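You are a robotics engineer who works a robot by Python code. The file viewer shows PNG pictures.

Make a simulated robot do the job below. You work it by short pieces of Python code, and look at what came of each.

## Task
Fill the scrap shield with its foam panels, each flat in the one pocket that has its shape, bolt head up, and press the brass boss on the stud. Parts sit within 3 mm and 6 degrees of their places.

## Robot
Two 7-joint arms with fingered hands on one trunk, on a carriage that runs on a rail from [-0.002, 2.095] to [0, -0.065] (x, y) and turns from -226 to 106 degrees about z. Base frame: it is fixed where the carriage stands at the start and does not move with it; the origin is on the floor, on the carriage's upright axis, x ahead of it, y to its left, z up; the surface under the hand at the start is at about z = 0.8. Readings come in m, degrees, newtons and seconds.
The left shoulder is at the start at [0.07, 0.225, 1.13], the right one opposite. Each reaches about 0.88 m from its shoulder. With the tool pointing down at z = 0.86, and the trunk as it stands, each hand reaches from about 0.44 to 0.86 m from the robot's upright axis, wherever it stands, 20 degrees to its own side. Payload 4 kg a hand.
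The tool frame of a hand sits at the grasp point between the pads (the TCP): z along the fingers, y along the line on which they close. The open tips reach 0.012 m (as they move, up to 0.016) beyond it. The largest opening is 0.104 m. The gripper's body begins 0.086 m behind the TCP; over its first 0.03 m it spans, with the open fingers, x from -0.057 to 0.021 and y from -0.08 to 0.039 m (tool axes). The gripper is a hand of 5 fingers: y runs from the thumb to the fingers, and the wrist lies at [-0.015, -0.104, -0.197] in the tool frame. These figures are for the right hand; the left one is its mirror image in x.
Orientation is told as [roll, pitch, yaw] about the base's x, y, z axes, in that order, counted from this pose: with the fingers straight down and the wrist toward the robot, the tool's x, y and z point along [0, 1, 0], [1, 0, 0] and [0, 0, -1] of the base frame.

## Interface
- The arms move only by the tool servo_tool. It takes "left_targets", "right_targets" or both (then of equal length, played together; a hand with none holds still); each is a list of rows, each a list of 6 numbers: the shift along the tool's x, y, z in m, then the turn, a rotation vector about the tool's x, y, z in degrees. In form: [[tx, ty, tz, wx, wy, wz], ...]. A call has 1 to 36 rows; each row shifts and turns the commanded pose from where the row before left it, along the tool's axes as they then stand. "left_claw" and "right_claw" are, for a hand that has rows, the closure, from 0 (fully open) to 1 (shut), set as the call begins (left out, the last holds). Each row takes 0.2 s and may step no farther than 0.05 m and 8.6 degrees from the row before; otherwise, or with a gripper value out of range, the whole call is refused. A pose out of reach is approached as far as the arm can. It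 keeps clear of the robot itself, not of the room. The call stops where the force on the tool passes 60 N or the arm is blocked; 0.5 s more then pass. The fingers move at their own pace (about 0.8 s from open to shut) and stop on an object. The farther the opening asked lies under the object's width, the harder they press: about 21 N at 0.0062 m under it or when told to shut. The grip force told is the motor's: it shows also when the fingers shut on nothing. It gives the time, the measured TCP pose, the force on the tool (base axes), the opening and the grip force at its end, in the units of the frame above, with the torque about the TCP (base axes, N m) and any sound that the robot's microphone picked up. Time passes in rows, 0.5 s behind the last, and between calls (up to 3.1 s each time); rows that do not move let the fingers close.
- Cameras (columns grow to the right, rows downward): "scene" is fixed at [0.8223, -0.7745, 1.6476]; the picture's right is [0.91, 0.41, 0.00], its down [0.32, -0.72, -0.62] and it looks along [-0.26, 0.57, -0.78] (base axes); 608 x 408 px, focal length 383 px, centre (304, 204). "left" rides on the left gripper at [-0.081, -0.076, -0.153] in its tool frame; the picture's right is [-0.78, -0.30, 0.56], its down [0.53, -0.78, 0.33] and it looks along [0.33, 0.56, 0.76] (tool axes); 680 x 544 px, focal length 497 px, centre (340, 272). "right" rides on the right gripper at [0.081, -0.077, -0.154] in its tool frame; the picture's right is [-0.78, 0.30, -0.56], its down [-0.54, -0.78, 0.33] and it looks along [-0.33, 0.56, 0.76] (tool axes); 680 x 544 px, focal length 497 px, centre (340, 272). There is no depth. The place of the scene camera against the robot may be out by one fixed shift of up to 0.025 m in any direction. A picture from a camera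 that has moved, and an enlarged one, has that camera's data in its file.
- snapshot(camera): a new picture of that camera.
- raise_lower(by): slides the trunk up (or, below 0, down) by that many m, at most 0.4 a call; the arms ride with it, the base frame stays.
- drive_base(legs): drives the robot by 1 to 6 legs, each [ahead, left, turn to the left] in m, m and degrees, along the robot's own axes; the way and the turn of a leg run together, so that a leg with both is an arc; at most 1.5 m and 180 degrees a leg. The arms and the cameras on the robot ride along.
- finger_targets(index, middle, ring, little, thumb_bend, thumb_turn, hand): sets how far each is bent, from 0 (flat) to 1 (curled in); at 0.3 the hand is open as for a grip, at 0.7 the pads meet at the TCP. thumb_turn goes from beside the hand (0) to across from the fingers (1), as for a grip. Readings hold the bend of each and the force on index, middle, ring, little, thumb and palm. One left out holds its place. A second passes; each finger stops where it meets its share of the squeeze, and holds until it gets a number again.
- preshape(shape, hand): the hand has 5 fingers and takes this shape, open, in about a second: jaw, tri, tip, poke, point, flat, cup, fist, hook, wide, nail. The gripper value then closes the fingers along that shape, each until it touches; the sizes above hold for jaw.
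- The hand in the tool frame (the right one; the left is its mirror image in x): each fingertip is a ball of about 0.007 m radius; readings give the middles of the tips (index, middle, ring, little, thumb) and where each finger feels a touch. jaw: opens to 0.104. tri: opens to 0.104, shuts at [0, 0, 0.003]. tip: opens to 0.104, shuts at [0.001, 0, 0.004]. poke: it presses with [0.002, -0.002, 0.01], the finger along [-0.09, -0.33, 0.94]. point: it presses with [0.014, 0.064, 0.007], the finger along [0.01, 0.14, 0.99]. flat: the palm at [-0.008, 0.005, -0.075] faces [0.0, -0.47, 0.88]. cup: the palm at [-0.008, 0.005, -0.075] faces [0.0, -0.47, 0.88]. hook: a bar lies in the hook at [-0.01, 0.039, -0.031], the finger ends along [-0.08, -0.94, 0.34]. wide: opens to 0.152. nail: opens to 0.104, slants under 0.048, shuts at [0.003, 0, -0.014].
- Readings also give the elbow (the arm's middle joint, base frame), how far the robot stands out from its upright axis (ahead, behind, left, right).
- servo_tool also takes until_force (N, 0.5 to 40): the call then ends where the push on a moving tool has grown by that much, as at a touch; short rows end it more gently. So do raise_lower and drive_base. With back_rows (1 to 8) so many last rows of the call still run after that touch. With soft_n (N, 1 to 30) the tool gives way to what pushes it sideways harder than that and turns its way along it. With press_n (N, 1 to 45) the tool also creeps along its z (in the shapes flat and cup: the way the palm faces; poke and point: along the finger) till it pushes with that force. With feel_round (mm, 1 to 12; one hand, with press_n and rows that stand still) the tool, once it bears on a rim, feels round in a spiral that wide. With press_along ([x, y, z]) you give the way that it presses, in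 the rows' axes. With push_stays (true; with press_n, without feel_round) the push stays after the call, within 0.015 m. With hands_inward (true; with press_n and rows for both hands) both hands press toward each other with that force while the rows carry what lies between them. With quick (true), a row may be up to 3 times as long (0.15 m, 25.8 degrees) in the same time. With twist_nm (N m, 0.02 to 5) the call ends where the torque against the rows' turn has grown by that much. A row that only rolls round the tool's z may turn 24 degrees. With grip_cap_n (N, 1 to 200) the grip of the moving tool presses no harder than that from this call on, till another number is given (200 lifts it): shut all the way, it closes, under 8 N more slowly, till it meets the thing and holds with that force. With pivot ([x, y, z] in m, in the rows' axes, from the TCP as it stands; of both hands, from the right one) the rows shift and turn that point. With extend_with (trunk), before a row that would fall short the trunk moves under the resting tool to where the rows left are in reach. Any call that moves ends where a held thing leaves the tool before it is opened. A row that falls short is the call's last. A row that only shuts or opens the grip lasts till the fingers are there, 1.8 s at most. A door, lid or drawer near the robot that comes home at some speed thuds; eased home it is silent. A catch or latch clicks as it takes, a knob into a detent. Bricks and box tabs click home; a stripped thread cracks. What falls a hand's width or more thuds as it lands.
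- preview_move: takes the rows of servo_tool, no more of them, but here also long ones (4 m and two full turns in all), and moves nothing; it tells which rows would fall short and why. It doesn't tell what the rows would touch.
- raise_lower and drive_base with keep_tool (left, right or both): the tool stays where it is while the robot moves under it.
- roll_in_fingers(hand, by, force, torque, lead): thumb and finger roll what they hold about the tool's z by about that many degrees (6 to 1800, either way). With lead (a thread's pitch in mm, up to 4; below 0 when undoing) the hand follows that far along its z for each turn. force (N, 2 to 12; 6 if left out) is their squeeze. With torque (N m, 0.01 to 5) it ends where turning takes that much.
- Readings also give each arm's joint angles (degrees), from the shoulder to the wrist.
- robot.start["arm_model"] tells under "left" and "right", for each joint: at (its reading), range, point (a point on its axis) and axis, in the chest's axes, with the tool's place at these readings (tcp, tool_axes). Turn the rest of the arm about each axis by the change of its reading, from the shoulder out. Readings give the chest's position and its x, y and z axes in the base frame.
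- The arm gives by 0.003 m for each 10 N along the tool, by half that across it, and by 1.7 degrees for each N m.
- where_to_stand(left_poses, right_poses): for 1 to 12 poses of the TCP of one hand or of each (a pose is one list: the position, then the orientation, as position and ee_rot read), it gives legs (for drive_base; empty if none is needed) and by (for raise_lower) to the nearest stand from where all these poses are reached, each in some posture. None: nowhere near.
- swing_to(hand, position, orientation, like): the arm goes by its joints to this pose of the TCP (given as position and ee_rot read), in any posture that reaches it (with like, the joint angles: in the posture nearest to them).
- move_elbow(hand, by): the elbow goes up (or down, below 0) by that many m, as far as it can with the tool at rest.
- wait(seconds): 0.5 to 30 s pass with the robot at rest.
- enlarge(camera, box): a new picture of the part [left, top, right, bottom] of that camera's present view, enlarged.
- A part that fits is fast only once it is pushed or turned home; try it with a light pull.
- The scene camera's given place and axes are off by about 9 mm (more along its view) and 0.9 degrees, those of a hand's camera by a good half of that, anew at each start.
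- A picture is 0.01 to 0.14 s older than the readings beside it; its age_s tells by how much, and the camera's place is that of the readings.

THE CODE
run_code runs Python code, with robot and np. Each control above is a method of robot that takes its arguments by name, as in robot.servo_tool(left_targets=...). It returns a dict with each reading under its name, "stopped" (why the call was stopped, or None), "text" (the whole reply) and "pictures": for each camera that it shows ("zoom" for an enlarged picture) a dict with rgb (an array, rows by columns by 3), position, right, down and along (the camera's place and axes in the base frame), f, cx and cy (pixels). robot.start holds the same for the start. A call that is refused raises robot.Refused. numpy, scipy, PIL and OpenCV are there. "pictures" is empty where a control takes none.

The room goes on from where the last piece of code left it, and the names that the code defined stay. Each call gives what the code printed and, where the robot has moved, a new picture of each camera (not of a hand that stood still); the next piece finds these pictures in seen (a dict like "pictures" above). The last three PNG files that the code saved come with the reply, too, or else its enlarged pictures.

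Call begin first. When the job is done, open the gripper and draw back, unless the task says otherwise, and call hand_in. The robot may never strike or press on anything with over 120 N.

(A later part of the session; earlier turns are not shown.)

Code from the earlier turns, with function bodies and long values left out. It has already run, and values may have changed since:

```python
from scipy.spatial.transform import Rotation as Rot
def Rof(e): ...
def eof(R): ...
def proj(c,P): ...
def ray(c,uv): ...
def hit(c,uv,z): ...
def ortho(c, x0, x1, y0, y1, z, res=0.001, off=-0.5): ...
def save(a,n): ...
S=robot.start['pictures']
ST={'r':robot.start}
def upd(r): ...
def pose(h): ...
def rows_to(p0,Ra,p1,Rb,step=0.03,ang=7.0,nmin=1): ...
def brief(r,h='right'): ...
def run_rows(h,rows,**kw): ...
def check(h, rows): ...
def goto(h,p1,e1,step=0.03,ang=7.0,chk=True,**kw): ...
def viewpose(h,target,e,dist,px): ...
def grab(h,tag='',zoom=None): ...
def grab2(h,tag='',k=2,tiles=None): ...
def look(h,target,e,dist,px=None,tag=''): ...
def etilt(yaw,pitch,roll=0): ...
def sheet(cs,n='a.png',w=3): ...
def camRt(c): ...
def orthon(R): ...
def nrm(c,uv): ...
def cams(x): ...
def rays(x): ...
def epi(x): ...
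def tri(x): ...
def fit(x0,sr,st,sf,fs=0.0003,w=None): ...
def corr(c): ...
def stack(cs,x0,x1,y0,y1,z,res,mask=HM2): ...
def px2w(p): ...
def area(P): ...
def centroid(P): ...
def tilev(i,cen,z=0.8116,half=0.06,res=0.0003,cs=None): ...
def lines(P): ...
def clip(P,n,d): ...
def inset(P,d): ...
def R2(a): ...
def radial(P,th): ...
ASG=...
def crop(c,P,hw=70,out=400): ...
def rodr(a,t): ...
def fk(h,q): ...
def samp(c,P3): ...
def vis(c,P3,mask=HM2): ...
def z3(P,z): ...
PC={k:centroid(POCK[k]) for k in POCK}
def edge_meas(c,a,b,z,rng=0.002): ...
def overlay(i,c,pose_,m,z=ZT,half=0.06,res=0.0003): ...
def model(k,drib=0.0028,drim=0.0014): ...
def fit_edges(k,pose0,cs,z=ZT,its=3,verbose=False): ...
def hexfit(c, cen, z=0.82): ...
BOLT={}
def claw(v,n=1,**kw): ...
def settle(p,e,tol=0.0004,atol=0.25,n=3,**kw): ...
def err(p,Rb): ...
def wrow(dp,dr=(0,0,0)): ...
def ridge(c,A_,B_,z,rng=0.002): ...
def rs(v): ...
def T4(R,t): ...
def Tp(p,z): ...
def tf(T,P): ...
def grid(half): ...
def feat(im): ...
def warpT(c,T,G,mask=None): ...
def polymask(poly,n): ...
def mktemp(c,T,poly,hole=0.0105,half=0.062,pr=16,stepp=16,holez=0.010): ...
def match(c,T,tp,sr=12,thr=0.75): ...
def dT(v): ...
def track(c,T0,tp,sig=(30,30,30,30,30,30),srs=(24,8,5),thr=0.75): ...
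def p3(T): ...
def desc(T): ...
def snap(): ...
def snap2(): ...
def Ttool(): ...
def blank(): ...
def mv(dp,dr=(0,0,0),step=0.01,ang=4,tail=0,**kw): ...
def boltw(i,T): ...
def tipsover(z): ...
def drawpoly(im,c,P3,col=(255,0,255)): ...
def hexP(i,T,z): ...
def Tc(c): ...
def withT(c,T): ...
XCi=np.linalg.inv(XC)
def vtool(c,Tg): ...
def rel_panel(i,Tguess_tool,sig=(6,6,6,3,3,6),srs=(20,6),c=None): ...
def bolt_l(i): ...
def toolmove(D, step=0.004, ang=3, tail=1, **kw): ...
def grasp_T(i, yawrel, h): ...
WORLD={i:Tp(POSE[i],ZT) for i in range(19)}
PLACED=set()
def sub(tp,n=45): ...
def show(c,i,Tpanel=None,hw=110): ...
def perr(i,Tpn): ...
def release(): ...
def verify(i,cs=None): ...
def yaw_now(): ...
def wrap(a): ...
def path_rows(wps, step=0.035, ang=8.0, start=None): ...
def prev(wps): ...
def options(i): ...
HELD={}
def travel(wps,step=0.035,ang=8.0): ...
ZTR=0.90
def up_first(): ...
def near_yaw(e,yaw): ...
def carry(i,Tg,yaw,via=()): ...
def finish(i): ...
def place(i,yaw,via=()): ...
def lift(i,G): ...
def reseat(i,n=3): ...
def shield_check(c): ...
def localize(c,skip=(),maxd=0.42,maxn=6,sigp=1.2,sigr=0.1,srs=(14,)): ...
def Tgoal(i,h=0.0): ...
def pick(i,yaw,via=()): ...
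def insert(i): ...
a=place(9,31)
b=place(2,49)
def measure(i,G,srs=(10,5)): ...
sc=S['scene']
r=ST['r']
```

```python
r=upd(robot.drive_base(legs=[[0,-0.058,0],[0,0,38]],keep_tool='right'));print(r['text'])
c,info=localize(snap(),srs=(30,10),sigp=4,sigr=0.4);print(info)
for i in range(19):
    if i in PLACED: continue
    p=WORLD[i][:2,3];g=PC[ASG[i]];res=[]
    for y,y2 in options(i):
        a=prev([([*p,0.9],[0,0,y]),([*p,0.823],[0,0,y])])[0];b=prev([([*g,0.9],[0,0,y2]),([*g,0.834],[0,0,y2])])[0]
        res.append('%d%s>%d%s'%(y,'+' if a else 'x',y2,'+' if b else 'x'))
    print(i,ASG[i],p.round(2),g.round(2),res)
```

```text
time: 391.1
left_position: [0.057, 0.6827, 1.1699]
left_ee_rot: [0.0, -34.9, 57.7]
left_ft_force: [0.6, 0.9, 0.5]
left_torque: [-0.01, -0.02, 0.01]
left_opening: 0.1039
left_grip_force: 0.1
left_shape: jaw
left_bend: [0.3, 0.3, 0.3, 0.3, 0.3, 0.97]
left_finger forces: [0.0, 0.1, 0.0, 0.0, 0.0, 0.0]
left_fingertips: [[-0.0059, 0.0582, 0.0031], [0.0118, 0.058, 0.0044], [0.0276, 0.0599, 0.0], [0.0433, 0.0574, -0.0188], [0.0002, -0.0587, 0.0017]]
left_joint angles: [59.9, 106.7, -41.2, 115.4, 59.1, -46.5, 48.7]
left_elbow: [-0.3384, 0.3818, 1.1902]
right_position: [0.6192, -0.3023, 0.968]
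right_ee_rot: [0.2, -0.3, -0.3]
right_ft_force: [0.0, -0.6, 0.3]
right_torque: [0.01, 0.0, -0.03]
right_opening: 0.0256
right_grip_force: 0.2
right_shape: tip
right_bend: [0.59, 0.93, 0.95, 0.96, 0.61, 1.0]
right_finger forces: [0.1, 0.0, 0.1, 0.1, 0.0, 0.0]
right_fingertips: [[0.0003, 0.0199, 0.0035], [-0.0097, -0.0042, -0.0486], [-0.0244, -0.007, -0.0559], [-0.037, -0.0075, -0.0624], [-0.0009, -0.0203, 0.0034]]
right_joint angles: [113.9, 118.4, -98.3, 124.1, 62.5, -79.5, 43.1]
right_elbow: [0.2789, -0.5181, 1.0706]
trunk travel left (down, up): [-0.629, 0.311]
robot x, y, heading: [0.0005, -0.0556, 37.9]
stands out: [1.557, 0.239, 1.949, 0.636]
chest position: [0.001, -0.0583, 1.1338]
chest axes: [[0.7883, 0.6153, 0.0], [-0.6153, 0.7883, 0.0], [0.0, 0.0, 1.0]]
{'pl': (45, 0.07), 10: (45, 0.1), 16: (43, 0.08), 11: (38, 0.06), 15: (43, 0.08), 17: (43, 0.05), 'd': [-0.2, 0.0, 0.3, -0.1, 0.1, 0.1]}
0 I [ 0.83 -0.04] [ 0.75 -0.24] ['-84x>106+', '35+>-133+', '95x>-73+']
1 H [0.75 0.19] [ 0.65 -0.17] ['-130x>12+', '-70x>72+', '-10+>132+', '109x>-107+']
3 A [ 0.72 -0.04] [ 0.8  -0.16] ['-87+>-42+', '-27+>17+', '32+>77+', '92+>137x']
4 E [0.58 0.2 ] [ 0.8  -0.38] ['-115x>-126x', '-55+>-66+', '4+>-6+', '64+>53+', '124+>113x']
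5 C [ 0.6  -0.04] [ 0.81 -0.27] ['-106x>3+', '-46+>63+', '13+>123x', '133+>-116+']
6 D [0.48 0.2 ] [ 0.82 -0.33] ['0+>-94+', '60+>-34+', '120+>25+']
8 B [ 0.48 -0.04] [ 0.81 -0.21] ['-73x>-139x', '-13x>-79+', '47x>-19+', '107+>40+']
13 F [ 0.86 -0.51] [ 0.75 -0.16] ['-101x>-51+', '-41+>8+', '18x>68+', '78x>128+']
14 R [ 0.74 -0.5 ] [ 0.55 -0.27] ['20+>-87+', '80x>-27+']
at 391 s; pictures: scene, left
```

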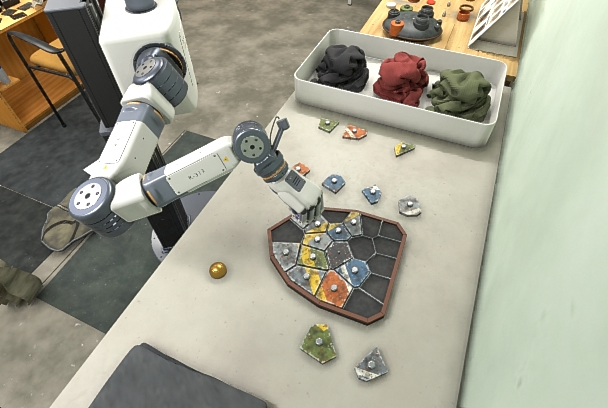

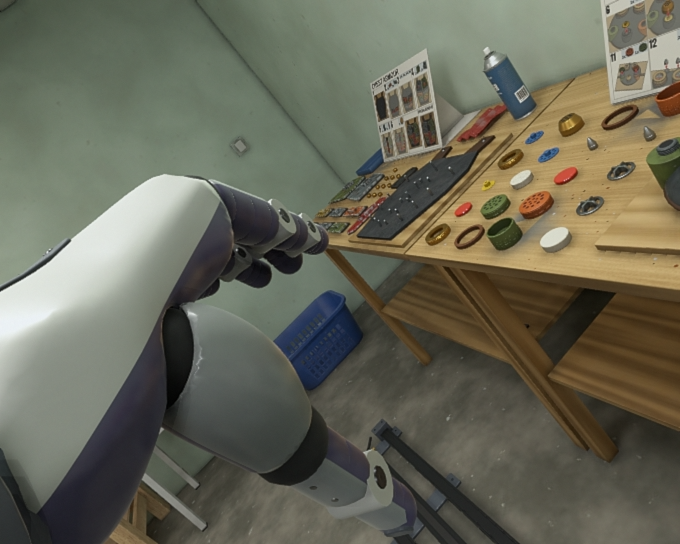

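```python
def pick(i,yaw,via=()):
    Tw=WORLD[i];b=(Tw@bolt_l(i))[:3];yr=yaw-p3(Tw)[2];yr=BOLT[i][1]+60*round((yr-BOLT[i][1])/60);yaw=yr+p3(Tw)[2]
    ok,t=prev(up_first()+list(via)+[([b[0],b[1],ZTR],[0,0,yaw]),([b[0],b[1],b[2]+0.01],[0,0,yaw])])
    if not ok: raise RuntimeError(t)
    if abs(ST['r']['right_opening']-0.026)>0.004: claw(0.76,1)
    travel(up_first()+list(via)+[([b[0],b[1],ZTR],[0,0,yaw])]);goto('right',[b[0],b[1],b[2]+0.036],[0,0,yaw],step=0.018,chk=False)
    G=np.linalg.inv(Ttool())@Tw
    for k in range(4):
        G,info,c=rel_panel(i,G,sig=(6,6,3,0.4,0.4,6));D=G@grasp_T(i,yr,0.026)
        if info[0]<12: raise RuntimeError('panel not seen %s'%(info,))
        if k>0 and np.linalg.norm(D[:2,3])<0.0009: break
        D[:2,3]*=0.8;toolmove(D);G=np.linalg.inv(D)@G
    h=(G@bolt_l(i))[2]
    r=upd(robot.servo_tool(right_targets=[[0,0,(h-0.0085)/9,0,0,0]]*9,until_force=2))
    G[2,3]-=h-0.012;G,info,c=rel_panel(i,G,sig=(6,6,3,1,1,6),srs=(14,5));bl=(G@bolt_l(i))[:3]
    print('down',i,'touch' if r['stopped'] else 'no touch',r['right_position'],info,(bl*1e3).round(1))
    if bl[2]>0.0142 or abs(bl[0])>0.003 or abs(bl[1])>0.004: raise RuntimeError('bad approach')
    if bl[2]>0.0122: upd(robot.servo_tool(right_targets=[[0,0,min(0.0008,bl[2]-0.0118),0,0,0]]))
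    claw(1.0,1,grip_cap_n=8);r=upd(robot.wait(seconds=0.7));ff=r['right_finger forces']
    if not(0.009<r['right_opening']<0.021 and ff[0]>2.5 and ff[4]>2.5): raise RuntimeError('bad grip %s %s'%(r['right_opening'],ff))
    return lift(i,G)
pick(13,-41);a=place(13,8)
pick(14,20);b=place(14,-87)
save(np.hstack([a,b]),'a.png')
```

```text
down 13 touch [0.8611, -0.5067, 0.8233] (35, 0.18) [-0.1 -0.8 12.1]
held 0.0136 [8.0, 0.0, 0.1, 0.0, 7.8, 0.0] (37, 0.13) [ 1.1 -0.1 12.6] xyz [ 0.8627 -0.5047  0.8351] tilt [-2.1  1.2] yaw -49.82
hover dxyz [-0.9 -2.  22.9] tilt [-0.3 -0.3] yaw -0.2 (41, 0.1) {7: (38, 0.17), 9: (11, 0.09), 3: (17, 0.36), 0: (45, 0.15), 'd': [0.6, 0.0, -0.4, -0.1, 0.1, -0.1]}
  dxyz [ 0.1 -0.9 13.2] tilt [0.  0.1] yaw -0.2 (41, 0.11) 4 
  dxyz [-0.3  1.2  9.1] tilt [-0.1 -0.1] yaw -0.1 (41, 0.12) 4 
  dxyz [-0.1 -0.5  7.5] tilt [0.1 0.1] yaw -0.2 (41, 0.11) 4 
set touch [0.7504, -0.1595, 0.836]
re dxyz [-0.2  0.8 -0.5] tilt [-0.4 -0.3] yaw 0.2 (39, 0.12) [0.6, -0.4, 0.6]
verify 13 F dxyz [-0.2  0.8 -0.5] tilt [-0.1  0.4] yaw 0.1 (83, 0.1) {7: (43, 0.16), 15: (7, 0.16), 9: (20, 0.15), 3: (20, 0.42), 0: (45, 0.22), 'd': [-0.9, 0.1, 1.2, -0.1, 0.1, -0.1]}
down 14 touch [0.7418, -0.5043, 0.823] (90, 0.04) [-0.4 -0.3 12.7]
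Traceback (most recent call last):
  File "code49", line 24, in <module>
    pick(14,20);b=place(14,-87)
    ~~~~^^^^^^^
  File "code49", line 21, in pick
    if not(0.009<r['right_opening']<0.021 and ff[0]>2.5 and ff[4]>2.5): raise RuntimeError('bad grip %s %s'%(r['right_opening'],ff))
                                                                        ^^^^^^^^^^^^^^^^^^^^^^^^^^^^^^^^^^^^^^^^^^^^^^^^^^^^^^^^^^^^
RuntimeError: bad grip 0.0088 [9.7, 0.0, 0.0, 0.1, 8.9, 0.0]
at 426 s; pictures: scene, right, 902_zoom.png
```

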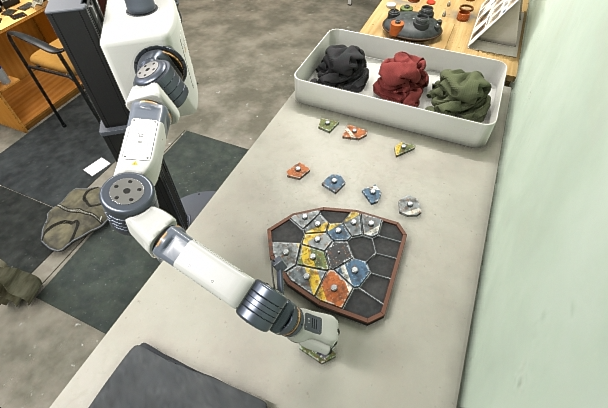

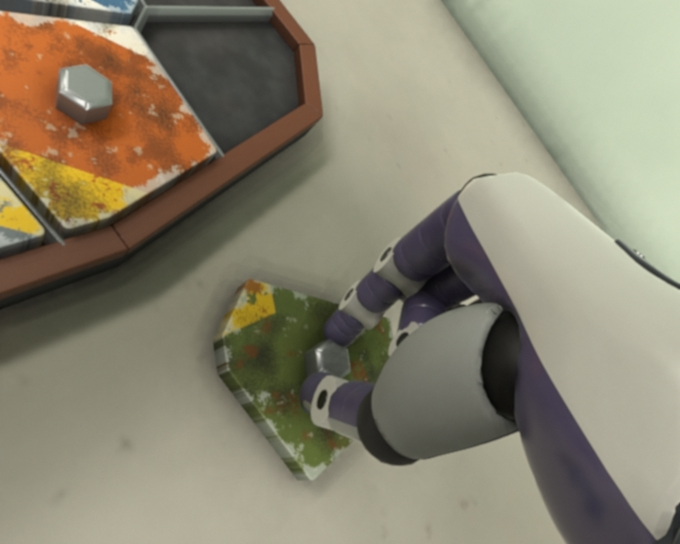

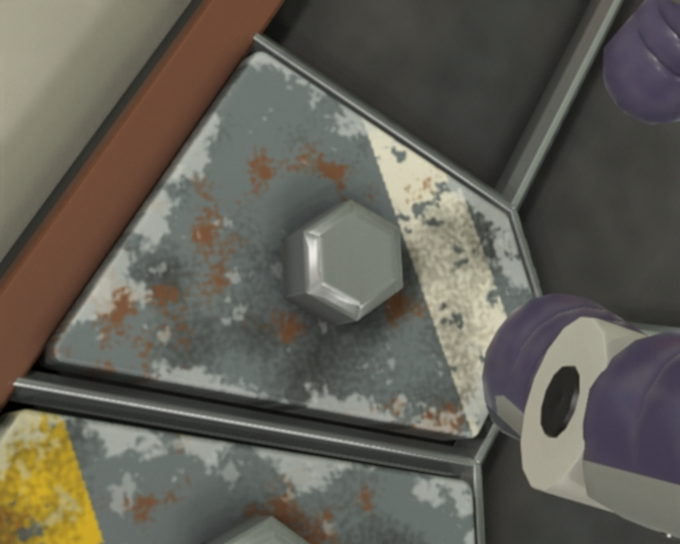

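```python
def pick(i,yaw,via=()):
    Tw=WORLD[i];b=(Tw@bolt_l(i))[:3];yr=yaw-p3(Tw)[2];yr=BOLT[i][1]+60*round((yr-BOLT[i][1])/60);yaw=yr+p3(Tw)[2]
    ok,t=prev(up_first()+list(via)+[([b[0],b[1],ZTR],[0,0,yaw]),([b[0],b[1],b[2]+0.01],[0,0,yaw])])
    if not ok: raise RuntimeError(t)
    if abs(ST['r']['right_opening']-0.026)>0.004: claw(0.76,1)
    travel(up_first()+list(via)+[([b[0],b[1],ZTR],[0,0,yaw])]);goto('right',[b[0],b[1],b[2]+0.036],[0,0,yaw],step=0.018,chk=False)
    G=np.linalg.inv(Ttool())@Tw
    for k in range(4):
        G,info,c=rel_panel(i,G,sig=(6,6,3,0.4,0.4,6));D=G@grasp_T(i,yr,0.026)
        if info[0]<12: raise RuntimeError('panel not seen %s'%(info,))
        if k>0 and np.linalg.norm(D[:2,3])<0.0009: break
        D[:2,3]*=0.8;toolmove(D);G=np.linalg.inv(D)@G
    h=(G@bolt_l(i))[2]
    r=upd(robot.servo_tool(right_targets=[[0,0,(h-0.0085)/9,0,0,0]]*9,until_force=2))
    G[2,3]-=h-0.012;G,info,c=rel_panel(i,G,sig=(6,6,3,1,1,6),srs=(14,5));bl=(G@bolt_l(i))[:3]
    print('down',i,'touch' if r['stopped'] else 'no touch',r['right_position'],info,(bl*1e3).round(1))
    if bl[2]>0.0142 or abs(bl[0])>0.003 or abs(bl[1])>0.004: raise RuntimeError('bad approach')
    if bl[2]>0.0123: upd(robot.servo_tool(right_targets=[[0,0,min(0.0005,bl[2]-0.012),0,0,0]]))
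    claw(1.0,1,grip_cap_n=8);r=upd(robot.wait(seconds=0.7));ff=r['right_finger forces']
    if not(0.005<r['right_opening']<0.021 and ff[0]>2.5 and ff[4]>2.5): raise RuntimeError('bad grip %s %s'%(r['right_opening'],ff))
    return lift(i,G)
G=np.linalg.inv(Ttool())@WORLD[14];G,info,c=rel_panel(14,G);print(info,G@bolt_l(14)*1e3)
lift(14,G);a=place(14,-87);save(a,'a.png')
```

```text
(98, 0.04) [  -0.403983     -1.11773821   12.83596354 1000.        ]
held 0.0111 [4.6, 0.0, 0.0, 0.0, 4.3, 0.1] (97, 0.04) [-0.3 -0.7 12.7] xyz [ 0.7406 -0.5027  0.8348] tilt [0.6 0.4] yaw 107.92
hover dxyz [ 0.5 -1.6 23.6] tilt [-0.4  1.7] yaw -0.2 (86, 0.09) {'pl': (14, 0.03), 10: (35, 0.05), 12: (33, 0.2), 16: (42, 0.15), 17: (44, 0.05), 11: (32, 0.05), 'd': [-0.4, -0.9, 0.6, 0.0, 0.1, 0.2]}
  dxyz [-1.2 -0.7 14.4] tilt [0.2 0.2] yaw -0.3 (86, 0.08) 6 
  dxyz [1.  0.9 8.2] tilt [-0.   0.1] yaw 0.2 (88, 0.08) 6 
  dxyz [-0.2  0.3  8.3] tilt [0.  0.1] yaw 0.1 (87, 0.08) 6 
set touch [0.5528, -0.2692, 0.8368]
re dxyz [ 0.5  0.5 -0.1] tilt [-0.1 -0.2] yaw 0.2 (88, 0.08) [0.1, 0.0, 0.7]
verify 14 R dxyz [ 0.6  0.1 -0.4] tilt [-0.  0.] yaw 0.0 (179, 0.08) {'pl': (15, 0.03), 10: (35, 0.04), 12: (41, 0.2), 16: (42, 0.13), 17: (44, 0.06), 11: (45, 0.13), 'd': [-0.9, -0.1, 1.2, -0.0, 0.1, 0.1]}
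at 442 s; pictures: scene, right, a.png
```

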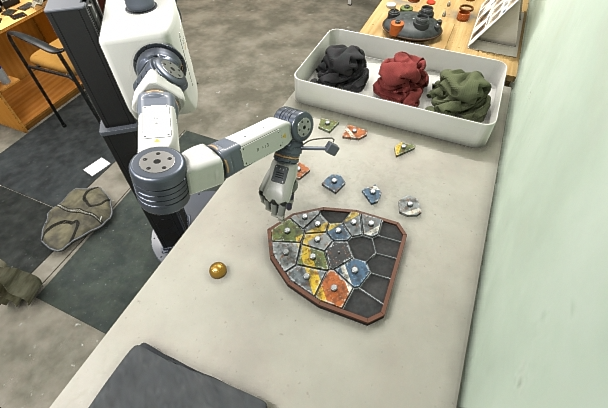

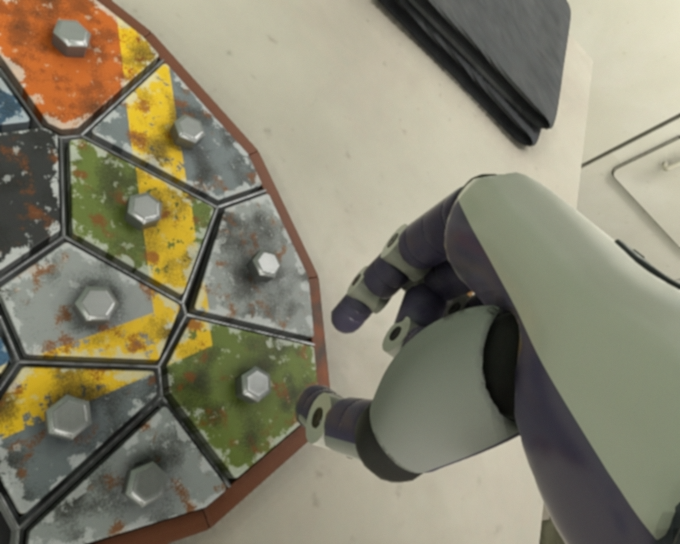

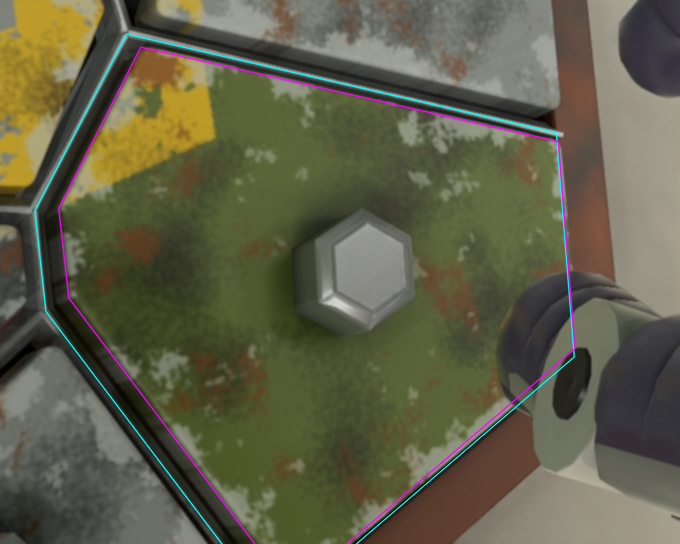

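```python
pick(0,35);a=place(0,-133)
pick(3,32);b=place(3,77)
save(np.hstack([a,b]),'a.png')
```

```text
down 0 touch [0.8284, -0.0409, 0.8226] (64, 0.07) [-0.1 -0.9 11.6]
held 0.014 [7.9, 0.0, 0.0, 0.1, 7.6, 0.0] (69, 0.09) [-0.2 -2.1 12.1] xyz [ 0.8261 -0.0425  0.8343] tilt [-0.6  0.1] yaw 169.59
hover dxyz [ 0.  -0.9 24.2] tilt [0.1 0.7] yaw -0.5 (47, 0.11) {'pl': (20, 0.12), 9: (44, 0.13), 13: (18, 0.08), 7: (12, 0.15), 18: (43, 0.13), 17: (25, 0.09), 'd': [-0.5, 0.4, -0.5, -0.0, 0.0, 0.0]}
  dxyz [ 0.  -1.1 13.2] tilt [0.4 0.3] yaw -0.0 (45, 0.1) 6 
  dxyz [0.3 0.8 9.1] tilt [ 0.1 -0.5] yaw -0.0 (46, 0.11) 6 
  dxyz [ 0.2 -0.1  7.6] tilt [-0.1  0.1] yaw -0.0 (45, 0.11) 6 
set touch [0.749, -0.2352, 0.8379]
re dxyz [ 0.6 -0.   2.2] tilt [ 3.2 -1.3] yaw 0.2 (46, 0.12) [0.5, 0.3, 0.5]
re dxyz [0.9 0.3 0.1] tilt [-0.1 -0. ] yaw 0.2 (47, 0.11) [-0.3, 0.8, 1.1]
verify 0 I dxyz [ 0.5 -0.1  0.2] tilt [-0.1  0. ] yaw 0.2 (134, 0.08) {'pl': (39, 0.12), 9: (43, 0.1), 13: (15, 0.02), 7: (8, 0.29), 18: (43, 0.17), 17: (34, 0.13), 'd': [-2.1, -2.3, 1.3, -0.1, -0.0, 0.1]}
down 3 touch [0.7192, -0.0393, 0.8237] (40, 0.05) [ 0.5 -0.2 11.9]
held 0.0132 [3.9, 0.1, 0.0, 0.1, 3.6, 0.1] (40, 0.05) [ 0.9 -1.8 12.3] xyz [ 0.7149 -0.0394  0.833 ] tilt [ 0.7 -0. ] yaw -44.80
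hover dxyz [-0.7 -0.  23.9] tilt [-1.4 -3.5] yaw -0.2 (40, 0.04) {7: (23, 0.11), 0: (13, 0.09), 13: (44, 0.07), 'd': [-0.5, 0.3, -0.8, -0.0, -0.0, 0.0]}
  dxyz [ 0.6 -0.3 14.2] tilt [0.6 2. ] yaw -0.2 (41, 0.06) 3 
  dxyz [-0.9 -0.3  8.5] tilt [0.4 1. ] yaw -0.3 (40, 0.04) 3 
  dxyz [-0.1 -0.7  8.1] tilt [0.2 0.4] yaw -0.3 (40, 0.04) 3 
  dxyz [ 0.2 -0.6  7.8] tilt [0.3 0.2] yaw 0.2 (40, 0.04) 3 
set touch [0.8071, -0.1535, 0.8369]
re dxyz [-0.1 -0.1 -0.1] tilt [0.5 0.2] yaw -0.0 (41, 0.04) [0.2, 0.8, 1.0]
verify 3 A dxyz [ 0.1 -0.1 -0.3] tilt [ 0.4 -0.1] yaw -0.4 (81, 0.09) {7: (20, 0.16), 0: (16, 0.09), 13: (44, 0.09), 'd': [-1.2, -0.0, -1.1, -0.0, -0.0, 0.0]}
at 497 s; pictures: scene, right, a.png
```

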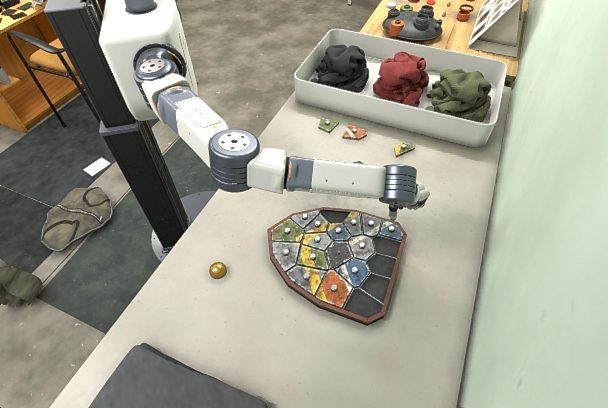

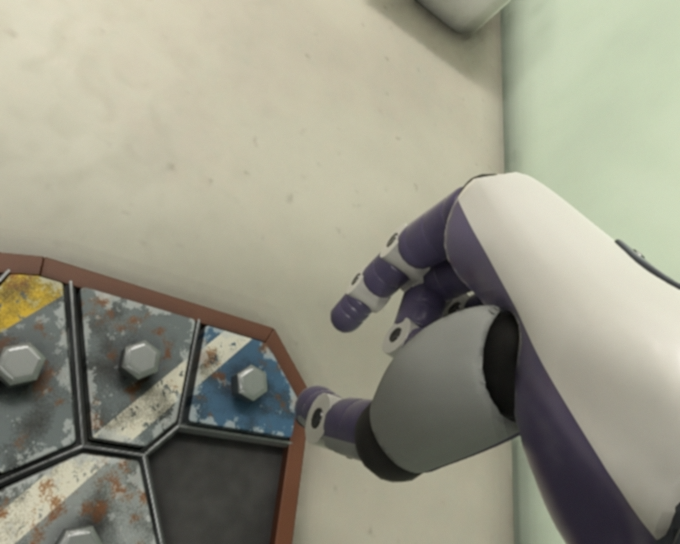

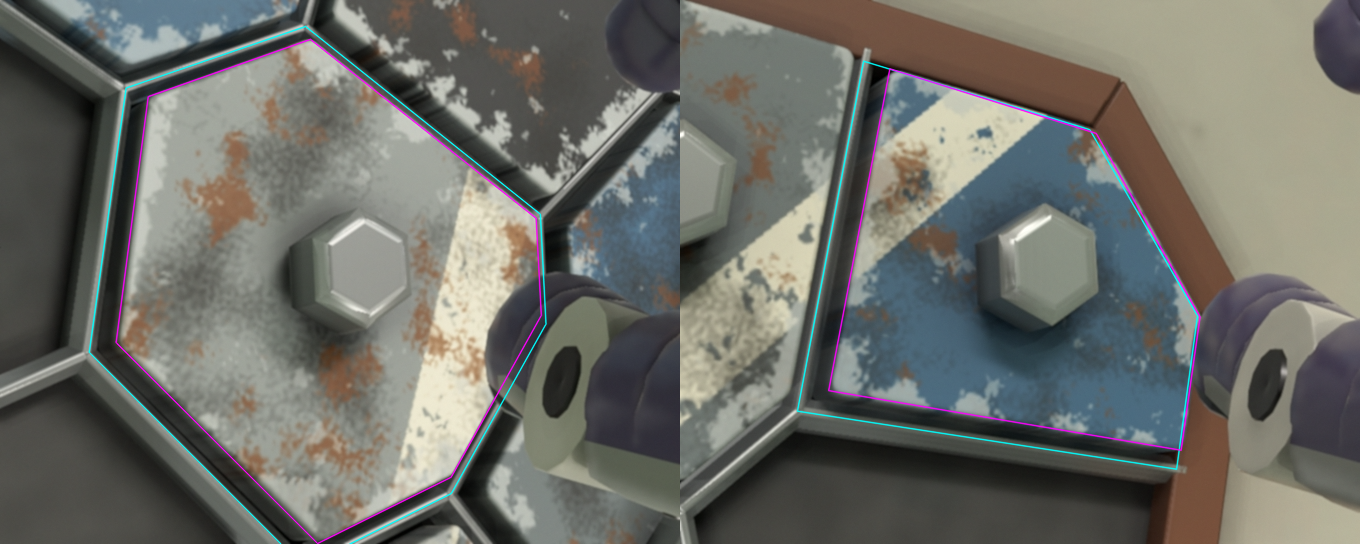

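```python
pick(8,107);a=place(8,40)
pick(5,-46);b=place(5,63)
save(np.hstack([a,b]),'a.png')
```

```text
down 8 touch [0.4789, -0.0394, 0.8229] (35, 0.1) [ 0.6 -0.8 11.8]
held 0.0129 [7.8, 0.0, 0.0, 0.0, 7.6, 0.0] (36, 0.1) [ 0.9 -1.  12. ] xyz [ 0.4785 -0.0408  0.8353] tilt [-0.2 -0.8] yaw 68.80
hover dxyz [-0.9 -0.5 24.6] tilt [-1.  -1.5] yaw -0.6 (52, 0.06) {7: (17, 0.12), 13: (43, 0.07), 0: (26, 0.13), 3: (40, 0.04), 'd': [0.3, 1.1, 0.5, -0.0, 0.0, 0.0]}
  dxyz [ 0.2  0.4 12.2] tilt [0.7 0.3] yaw -2.7 (48, 0.11) 4 
  dxyz [0.3 0.4 8.5] tilt [0.2 0.2] yaw -0.7 (50, 0.05) 4 
  dxyz [0.3 0.3 8.2] tilt [0.1 0.1] yaw -0.0 (48, 0.05) 4 
set touch [0.8081, -0.2064, 0.8385]
re dxyz [0.3 0.4 3.1] tilt [2.  1.7] yaw -0.1 (48, 0.06) [2.1, 0.6, 0.1]
re dxyz [ 0.4 -0.3 -0.2] tilt [-0.2 -0.2] yaw 0.5 (48, 0.05) [-0.2, 0.5, 0.2]
verify 8 B dxyz [ 0.5 -0.3 -0.5] tilt [-0.1  0.1] yaw 0.4 (116, 0.07) {7: (17, 0.14), 13: (43, 0.08), 0: (32, 0.12), 3: (44, 0.05), 'd': [-0.5, 1.0, -0.9, -0.0, 0.0, 0.0]}
down 5 touch [0.5987, -0.0407, 0.8243] (59, 0.08) [ 0.3  0.1 12.6]
held 0.0153 [6.7, 0.0, 0.1, 0.0, 6.5, 0.0] (60, 0.08) [ 0.6 -1.3 12.6] xyz [ 0.5984 -0.0395  0.8343] tilt [ 0.1 -0.5] yaw -108.62
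hover dxyz [-0.5  0.  23.5] tilt [ 0.2 -1.5] yaw -1.8 (58, 0.08) {'pl': (14, 0.12), 9: (21, 0.14), 0: (42, 0.15), 7: (25, 0.18), 8: (38, 0.13), 13: (41, 0.1), 'd': [-1.9, 0.8, 0.7, -0.1, 0.0, -0.1]}
  dxyz [-0.3 -0.4 14.4] tilt [ 0.2 -0.3] yaw -0.4 (60, 0.07) 6 
  dxyz [0.7 0.9 8. ] tilt [-0.   0.1] yaw 0.0 (59, 0.07) 6 
  dxyz [-0.3  0.5  8.2] tilt [-0.2  0.2] yaw 0.0 (60, 0.08) 6 
set touch [0.8145, -0.264, 0.8362]
re dxyz [ 0.3 -0.4 -0.2] tilt [ 0.  -0.2] yaw 1.4 (63, 0.07) [1.3, -0.1, 0.2]
verify 5 C dxyz [ 0.6 -0.1 -0.5] tilt [-0. -0.] yaw 1.2 (132, 0.08) {'pl': (13, 0.11), 9: (30, 0.09), 0: (44, 0.07), 7: (27, 0.2), 8: (41, 0.12), 13: (42, 0.08), 'd': [0.2, 0.5, -0.3, -0.0, 0.1, -0.0]}
at 547 s; pictures: scene, right, a.png
```

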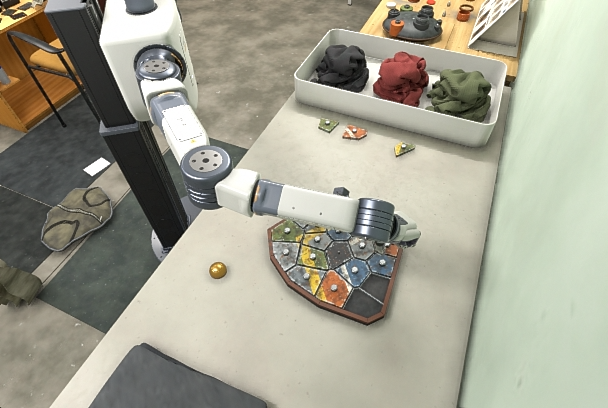

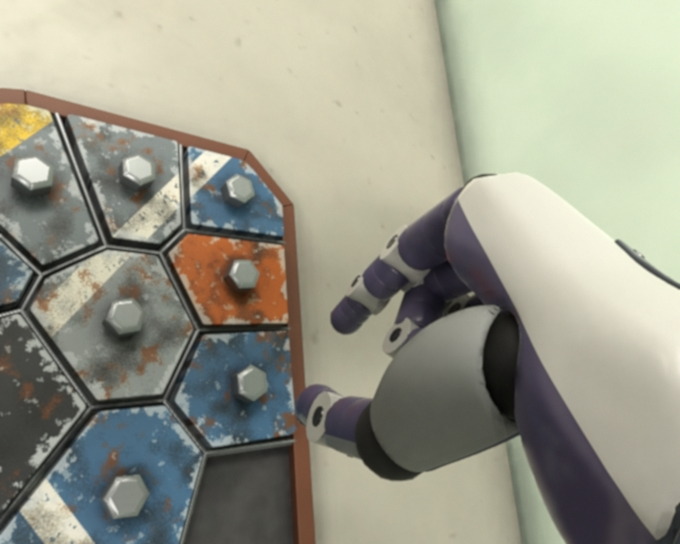

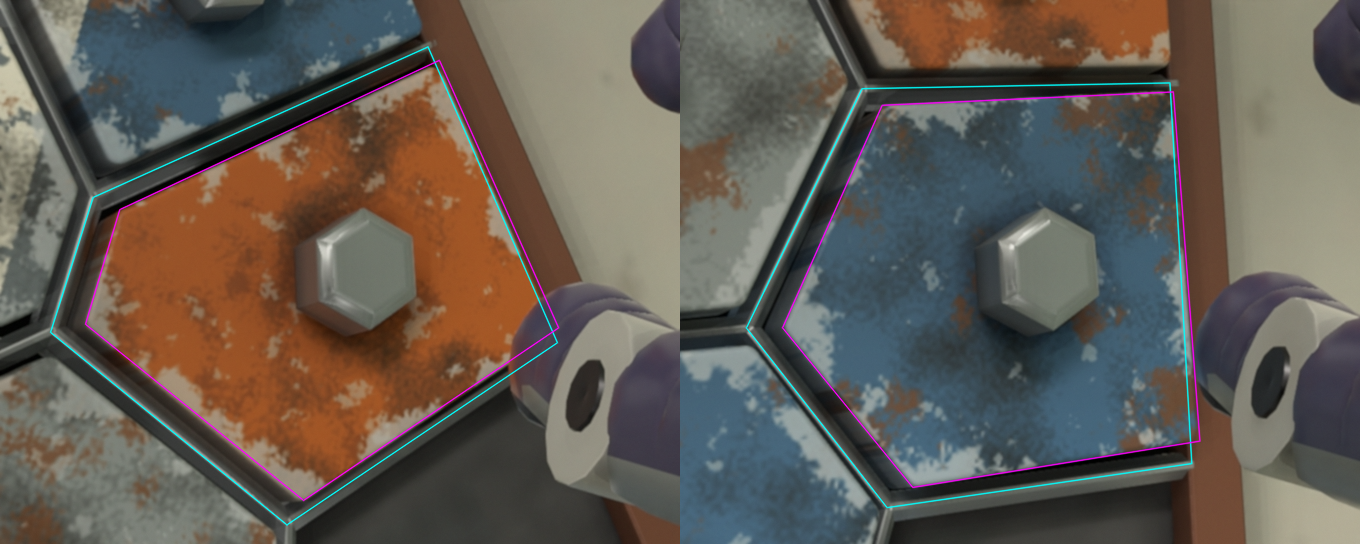

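```python
pick(6,60);a=place(6,-34)
pick(4,64);b=place(4,53)
save(np.hstack([a,b]),'a.png')
```

```text
down 6 touch [0.4796, 0.2032, 0.8231] (50, 0.06) [-0.6 -0.3 12.4]
held 0.0128 [3.7, 0.0, 0.0, 0.1, 3.7, 0.0] (50, 0.05) [-0.4 -1.1 12.8] xyz [0.4815 0.2003 0.8335] tilt [ 0.2 -0.4] yaw 94.69
hover dxyz [-0.6 -1.3 26.1] tilt [ 1.4 -0.6] yaw -3.1 (46, 0.07) {8: (5, 0.1), 5: (45, 0.09), 9: (24, 0.12), 18: (14, 0.12), 'd': [0.4, -1.3, 0.5, -0.0, 0.0, 0.1]}
  dxyz [ 0.2 -1.1 13.1] tilt [0.2 0.1] yaw -0.8 (45, 0.07) 4 
  dxyz [ 0.2 -0.1  9.1] tilt [-0.3 -0.3] yaw 0.3 (45, 0.07) 4 
set touch [0.8191, -0.3269, 0.8356]
re dxyz [ 0.5 -0.3  0.4] tilt [-0.1 -0. ] yaw 0.5 (47, 0.06) [-0.6, 0.0, 0.3]
verify 6 D dxyz [ 0.6 -0.5  0. ] tilt [-0.  0.] yaw 0.5 (125, 0.09) {8: (5, 0.15), 0: (5, 0.32), 5: (45, 0.08), 9: (25, 0.13), 18: (15, 0.09), 'd': [1.1, 0.2, -0.0, -0.1, 0.1, 0.1]}
down 4 touch [0.5784, 0.1993, 0.8241] (72, 0.06) [-0.1 -0.  12.4]
held 0.0131 [7.0, 0.1, 0.1, 0.1, 7.2, 0.0] (76, 0.06) [ 0.   2.6 12.7] xyz [0.5797 0.2039 0.8342] tilt [0.3 0. ] yaw 8.98
hover dxyz [-2.1 -2.3 28.1] tilt [0.3 0.1] yaw -1.0 (77, 0.06) {'pl': (29, 0.02), 18: (42, 0.07), 9: (43, 0.1), 6: (30, 0.04), 0: (43, 0.04), 'd': [-0.1, 0.5, -0.1, -0.1, 0.0, 0.1]}
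  dxyz [ 0.7 -1.6 14.6] tilt [-0.2 -0. ] yaw -0.0 (77, 0.05) 6 
  dxyz [0.7 0.6 8.1] tilt [-0.2  0. ] yaw -0.0 (77, 0.06) 6 
  dxyz [-0.1 -1.2  6.8] tilt [ 0.5 -0.4] yaw 0.3 (77, 0.06) 6 
  dxyz [-0.4  0.2  8. ] tilt [0.2 0.2] yaw -0.1 (77, 0.05) 6 
set touch [0.8002, -0.3853, 0.8362]
re dxyz [-0.2  0.5  0.3] tilt [-0.1 -0.1] yaw 0.2 (76, 0.05) [0.7, 0.1, 0.7]
verify 4 E dxyz [-0.3  0.3  0.2] tilt [0. 0.] yaw 0.1 (153, 0.09) {'pl': (26, 0.04), 18: (42, 0.05), 9: (42, 0.12), 6: (42, 0.02), 0: (42, 0.01), 5: (41, 0.06), 'd': [-0.5, 1.1, -0.6, -0.1, 0.0, 0.1]}
at 602 s; pictures: scene, right, a.png
```

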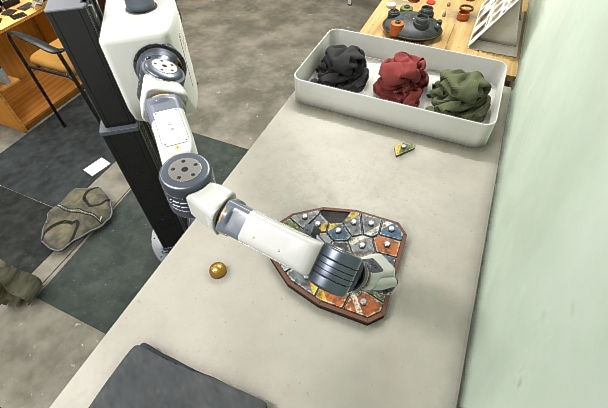

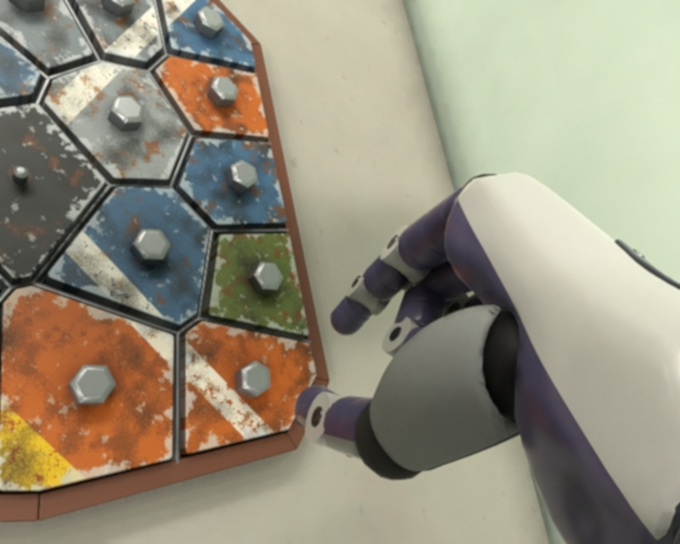

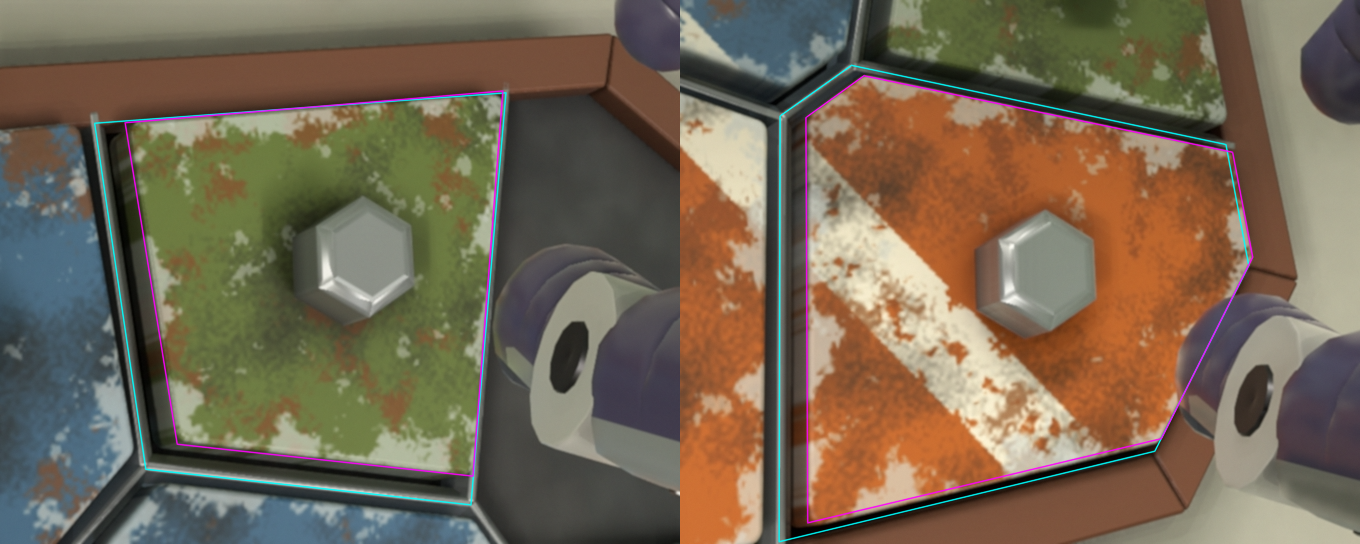

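```python
pick(1,-10);a=place(1,132)
save(a,'a.png')
```

```text
down 1 touch [0.7499, 0.1855, 0.8224] (41, 0.04) [ 0.7 -0.1 12.1]
held 0.0117 [7.0, 0.1, 0.0, 0.0, 7.1, 0.0] (45, 0.03) [ 2.2 -0.3 12.6] xyz [0.7503 0.1883 0.8339] tilt [ 1.6 -0. ] yaw -141.09
hover dxyz [-2.6 -1.6 23.2] tilt [ 0.9 -0.4] yaw -0.0 (38, 0.11) {16: (22, 0.2), 10: (41, 0.01), 15: (28, 0.04), 14: (7, 0.02), 12: (42, 0.16), 7: (18, 0.05), 'd': [-1.0, -0.4, -0.2, -0.1, 0.0, 0.1]}
  dxyz [ 0.9  0.3 14.6] tilt [ 0.2 -0.2] yaw -0.1 (38, 0.12) 5 
  dxyz [-0.2  0.5  8.6] tilt [ 0.1 -0. ] yaw -0.2 (38, 0.1) 5 
set touch [0.6492, -0.1637, 0.8413]
re dxyz [-0.3  0.2  6.5] tilt [ 0.7 -1.9] yaw -0.3 (40, 0.13) [1.4, 0.1, 0.1]
re dxyz [-0.1 -0.1  3.9] tilt [4.1 2.7] yaw 0.8 (37, 0.1) [0.1, 0.5, 0.5]
re dxyz [ 1.1  0.2 -0. ] tilt [-0. -0.] yaw -0.4 (36, 0.12) [0.1, 0.1, 1.1]
verify 1 H dxyz [ 1.1  0.3 -0.2] tilt [-0.1  0.2] yaw -0.5 (72, 0.1) {16: (23, 0.24), 10: (45, 0.04), 15: (33, 0.06), 12: (44, 0.18), 7: (28, 0.08), 'd': [-0.1, -0.3, -1.0, -0.1, 0.0, -0.1]}
at 633 s; pictures: scene, right, a.png
```

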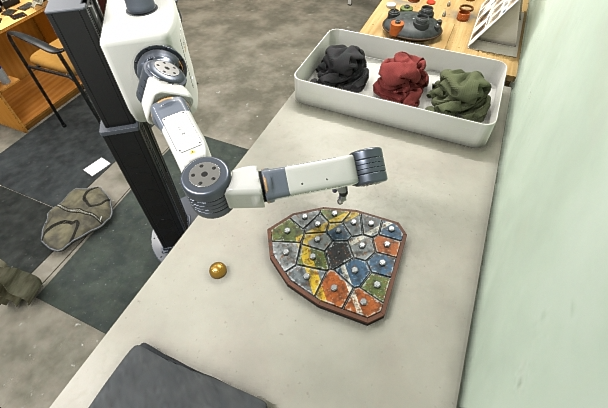

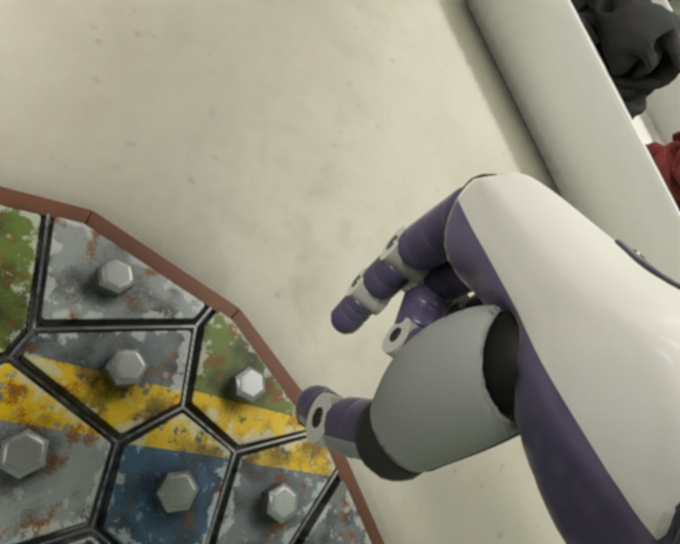

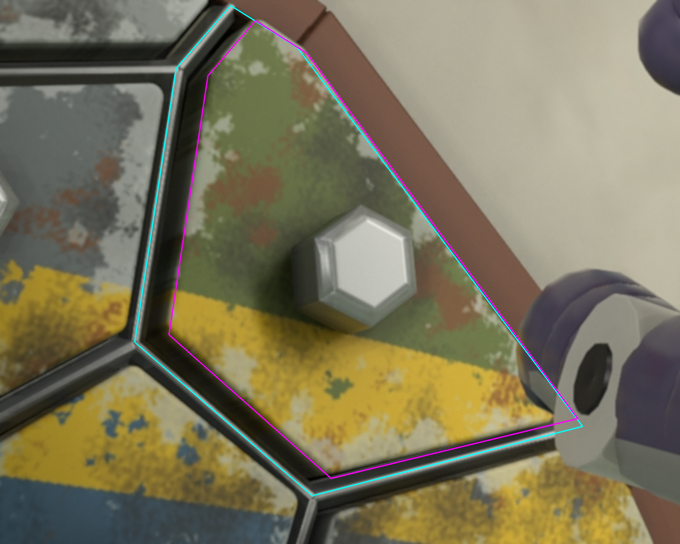

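```python
SV=[];BV=[]
def zoomat(c,P,hw):
    u=proj(c,np.array(P));box=[int(np.clip(u[0]-hw*1.25,0,680-2.5*hw)),int(np.clip(u[1]-hw,0,544-2*hw))];box+=[box[0]+int(2.5*hw),box[1]+2*hw]
    return withT(dict(robot.enlarge(camera='right',box=box)['pictures']['zoom']),Tc(c))
stud0=[0.705,-0.2815,0.83]
for e,d,px in(([0,0,90],0.27,(250,200)),([0,0,20],0.27,(250,200)),([0,0,-50],0.27,(250,200)),([0,0,-110],0.27,(250,200))):
    p=viewpose('right',stud0,e,d,px);print(p)
    try: travel(up_first()+[([p[0],p[1],max(p[2],0.885)],e)])
    except RuntimeError as ex: print(ex);continue
    c,info=localize(snap());print(info);SV.append(zoomat(c,stud0,46))
save(np.vstack([np.hstack([z['rgb'] for z in SV[:2]]),np.hstack([z['rgb'] for z in SV[-2:]])]),'a.png')
```

```text
[ 0.75613391 -0.3659007   0.89109398]
{'pl': (44, 0.08), 2: (27, 0.07), 18: (42, 0.05), 17: (42, 0.08), 4: (27, 0.1), 'd': [-2.3, 0.5, -0.3, 0.0, 0.0, 0.1]}
[ 0.64317811 -0.3584169   0.89109398]
{'pl': (44, 0.02), 14: (9, 0.12), 11: (42, 0.08), 16: (43, 0.1), 17: (41, 0.05), 10: (24, 0.12), 'd': [-0.4, 0.6, -0.4, -0.1, 0.0, 0.1]}
[ 0.61157743 -0.24971356  0.89109398]
{'pl': (45, 0.09), 1: (32, 0.11), 10: (43, 0.06), 12: (39, 0.22), 7: (26, 0.19), 15: (42, 0.14), 'd': [-0.9, -1.1, 0.3, 0.2, -0.0, -0.1]}
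[ 0.68581658 -0.18470045  0.89109398]
{'pl': (45, 0.09), 3: (8, 0.17), 13: (45, 0.06), 8: (17, 0.12), 7: (44, 0.19), 0: (43, 0.09), 'd': [0.5, -0.1, -1.1, 0.1, 0.1, 0.1]}
at 644 s; pictures: scene, right, a.png
```

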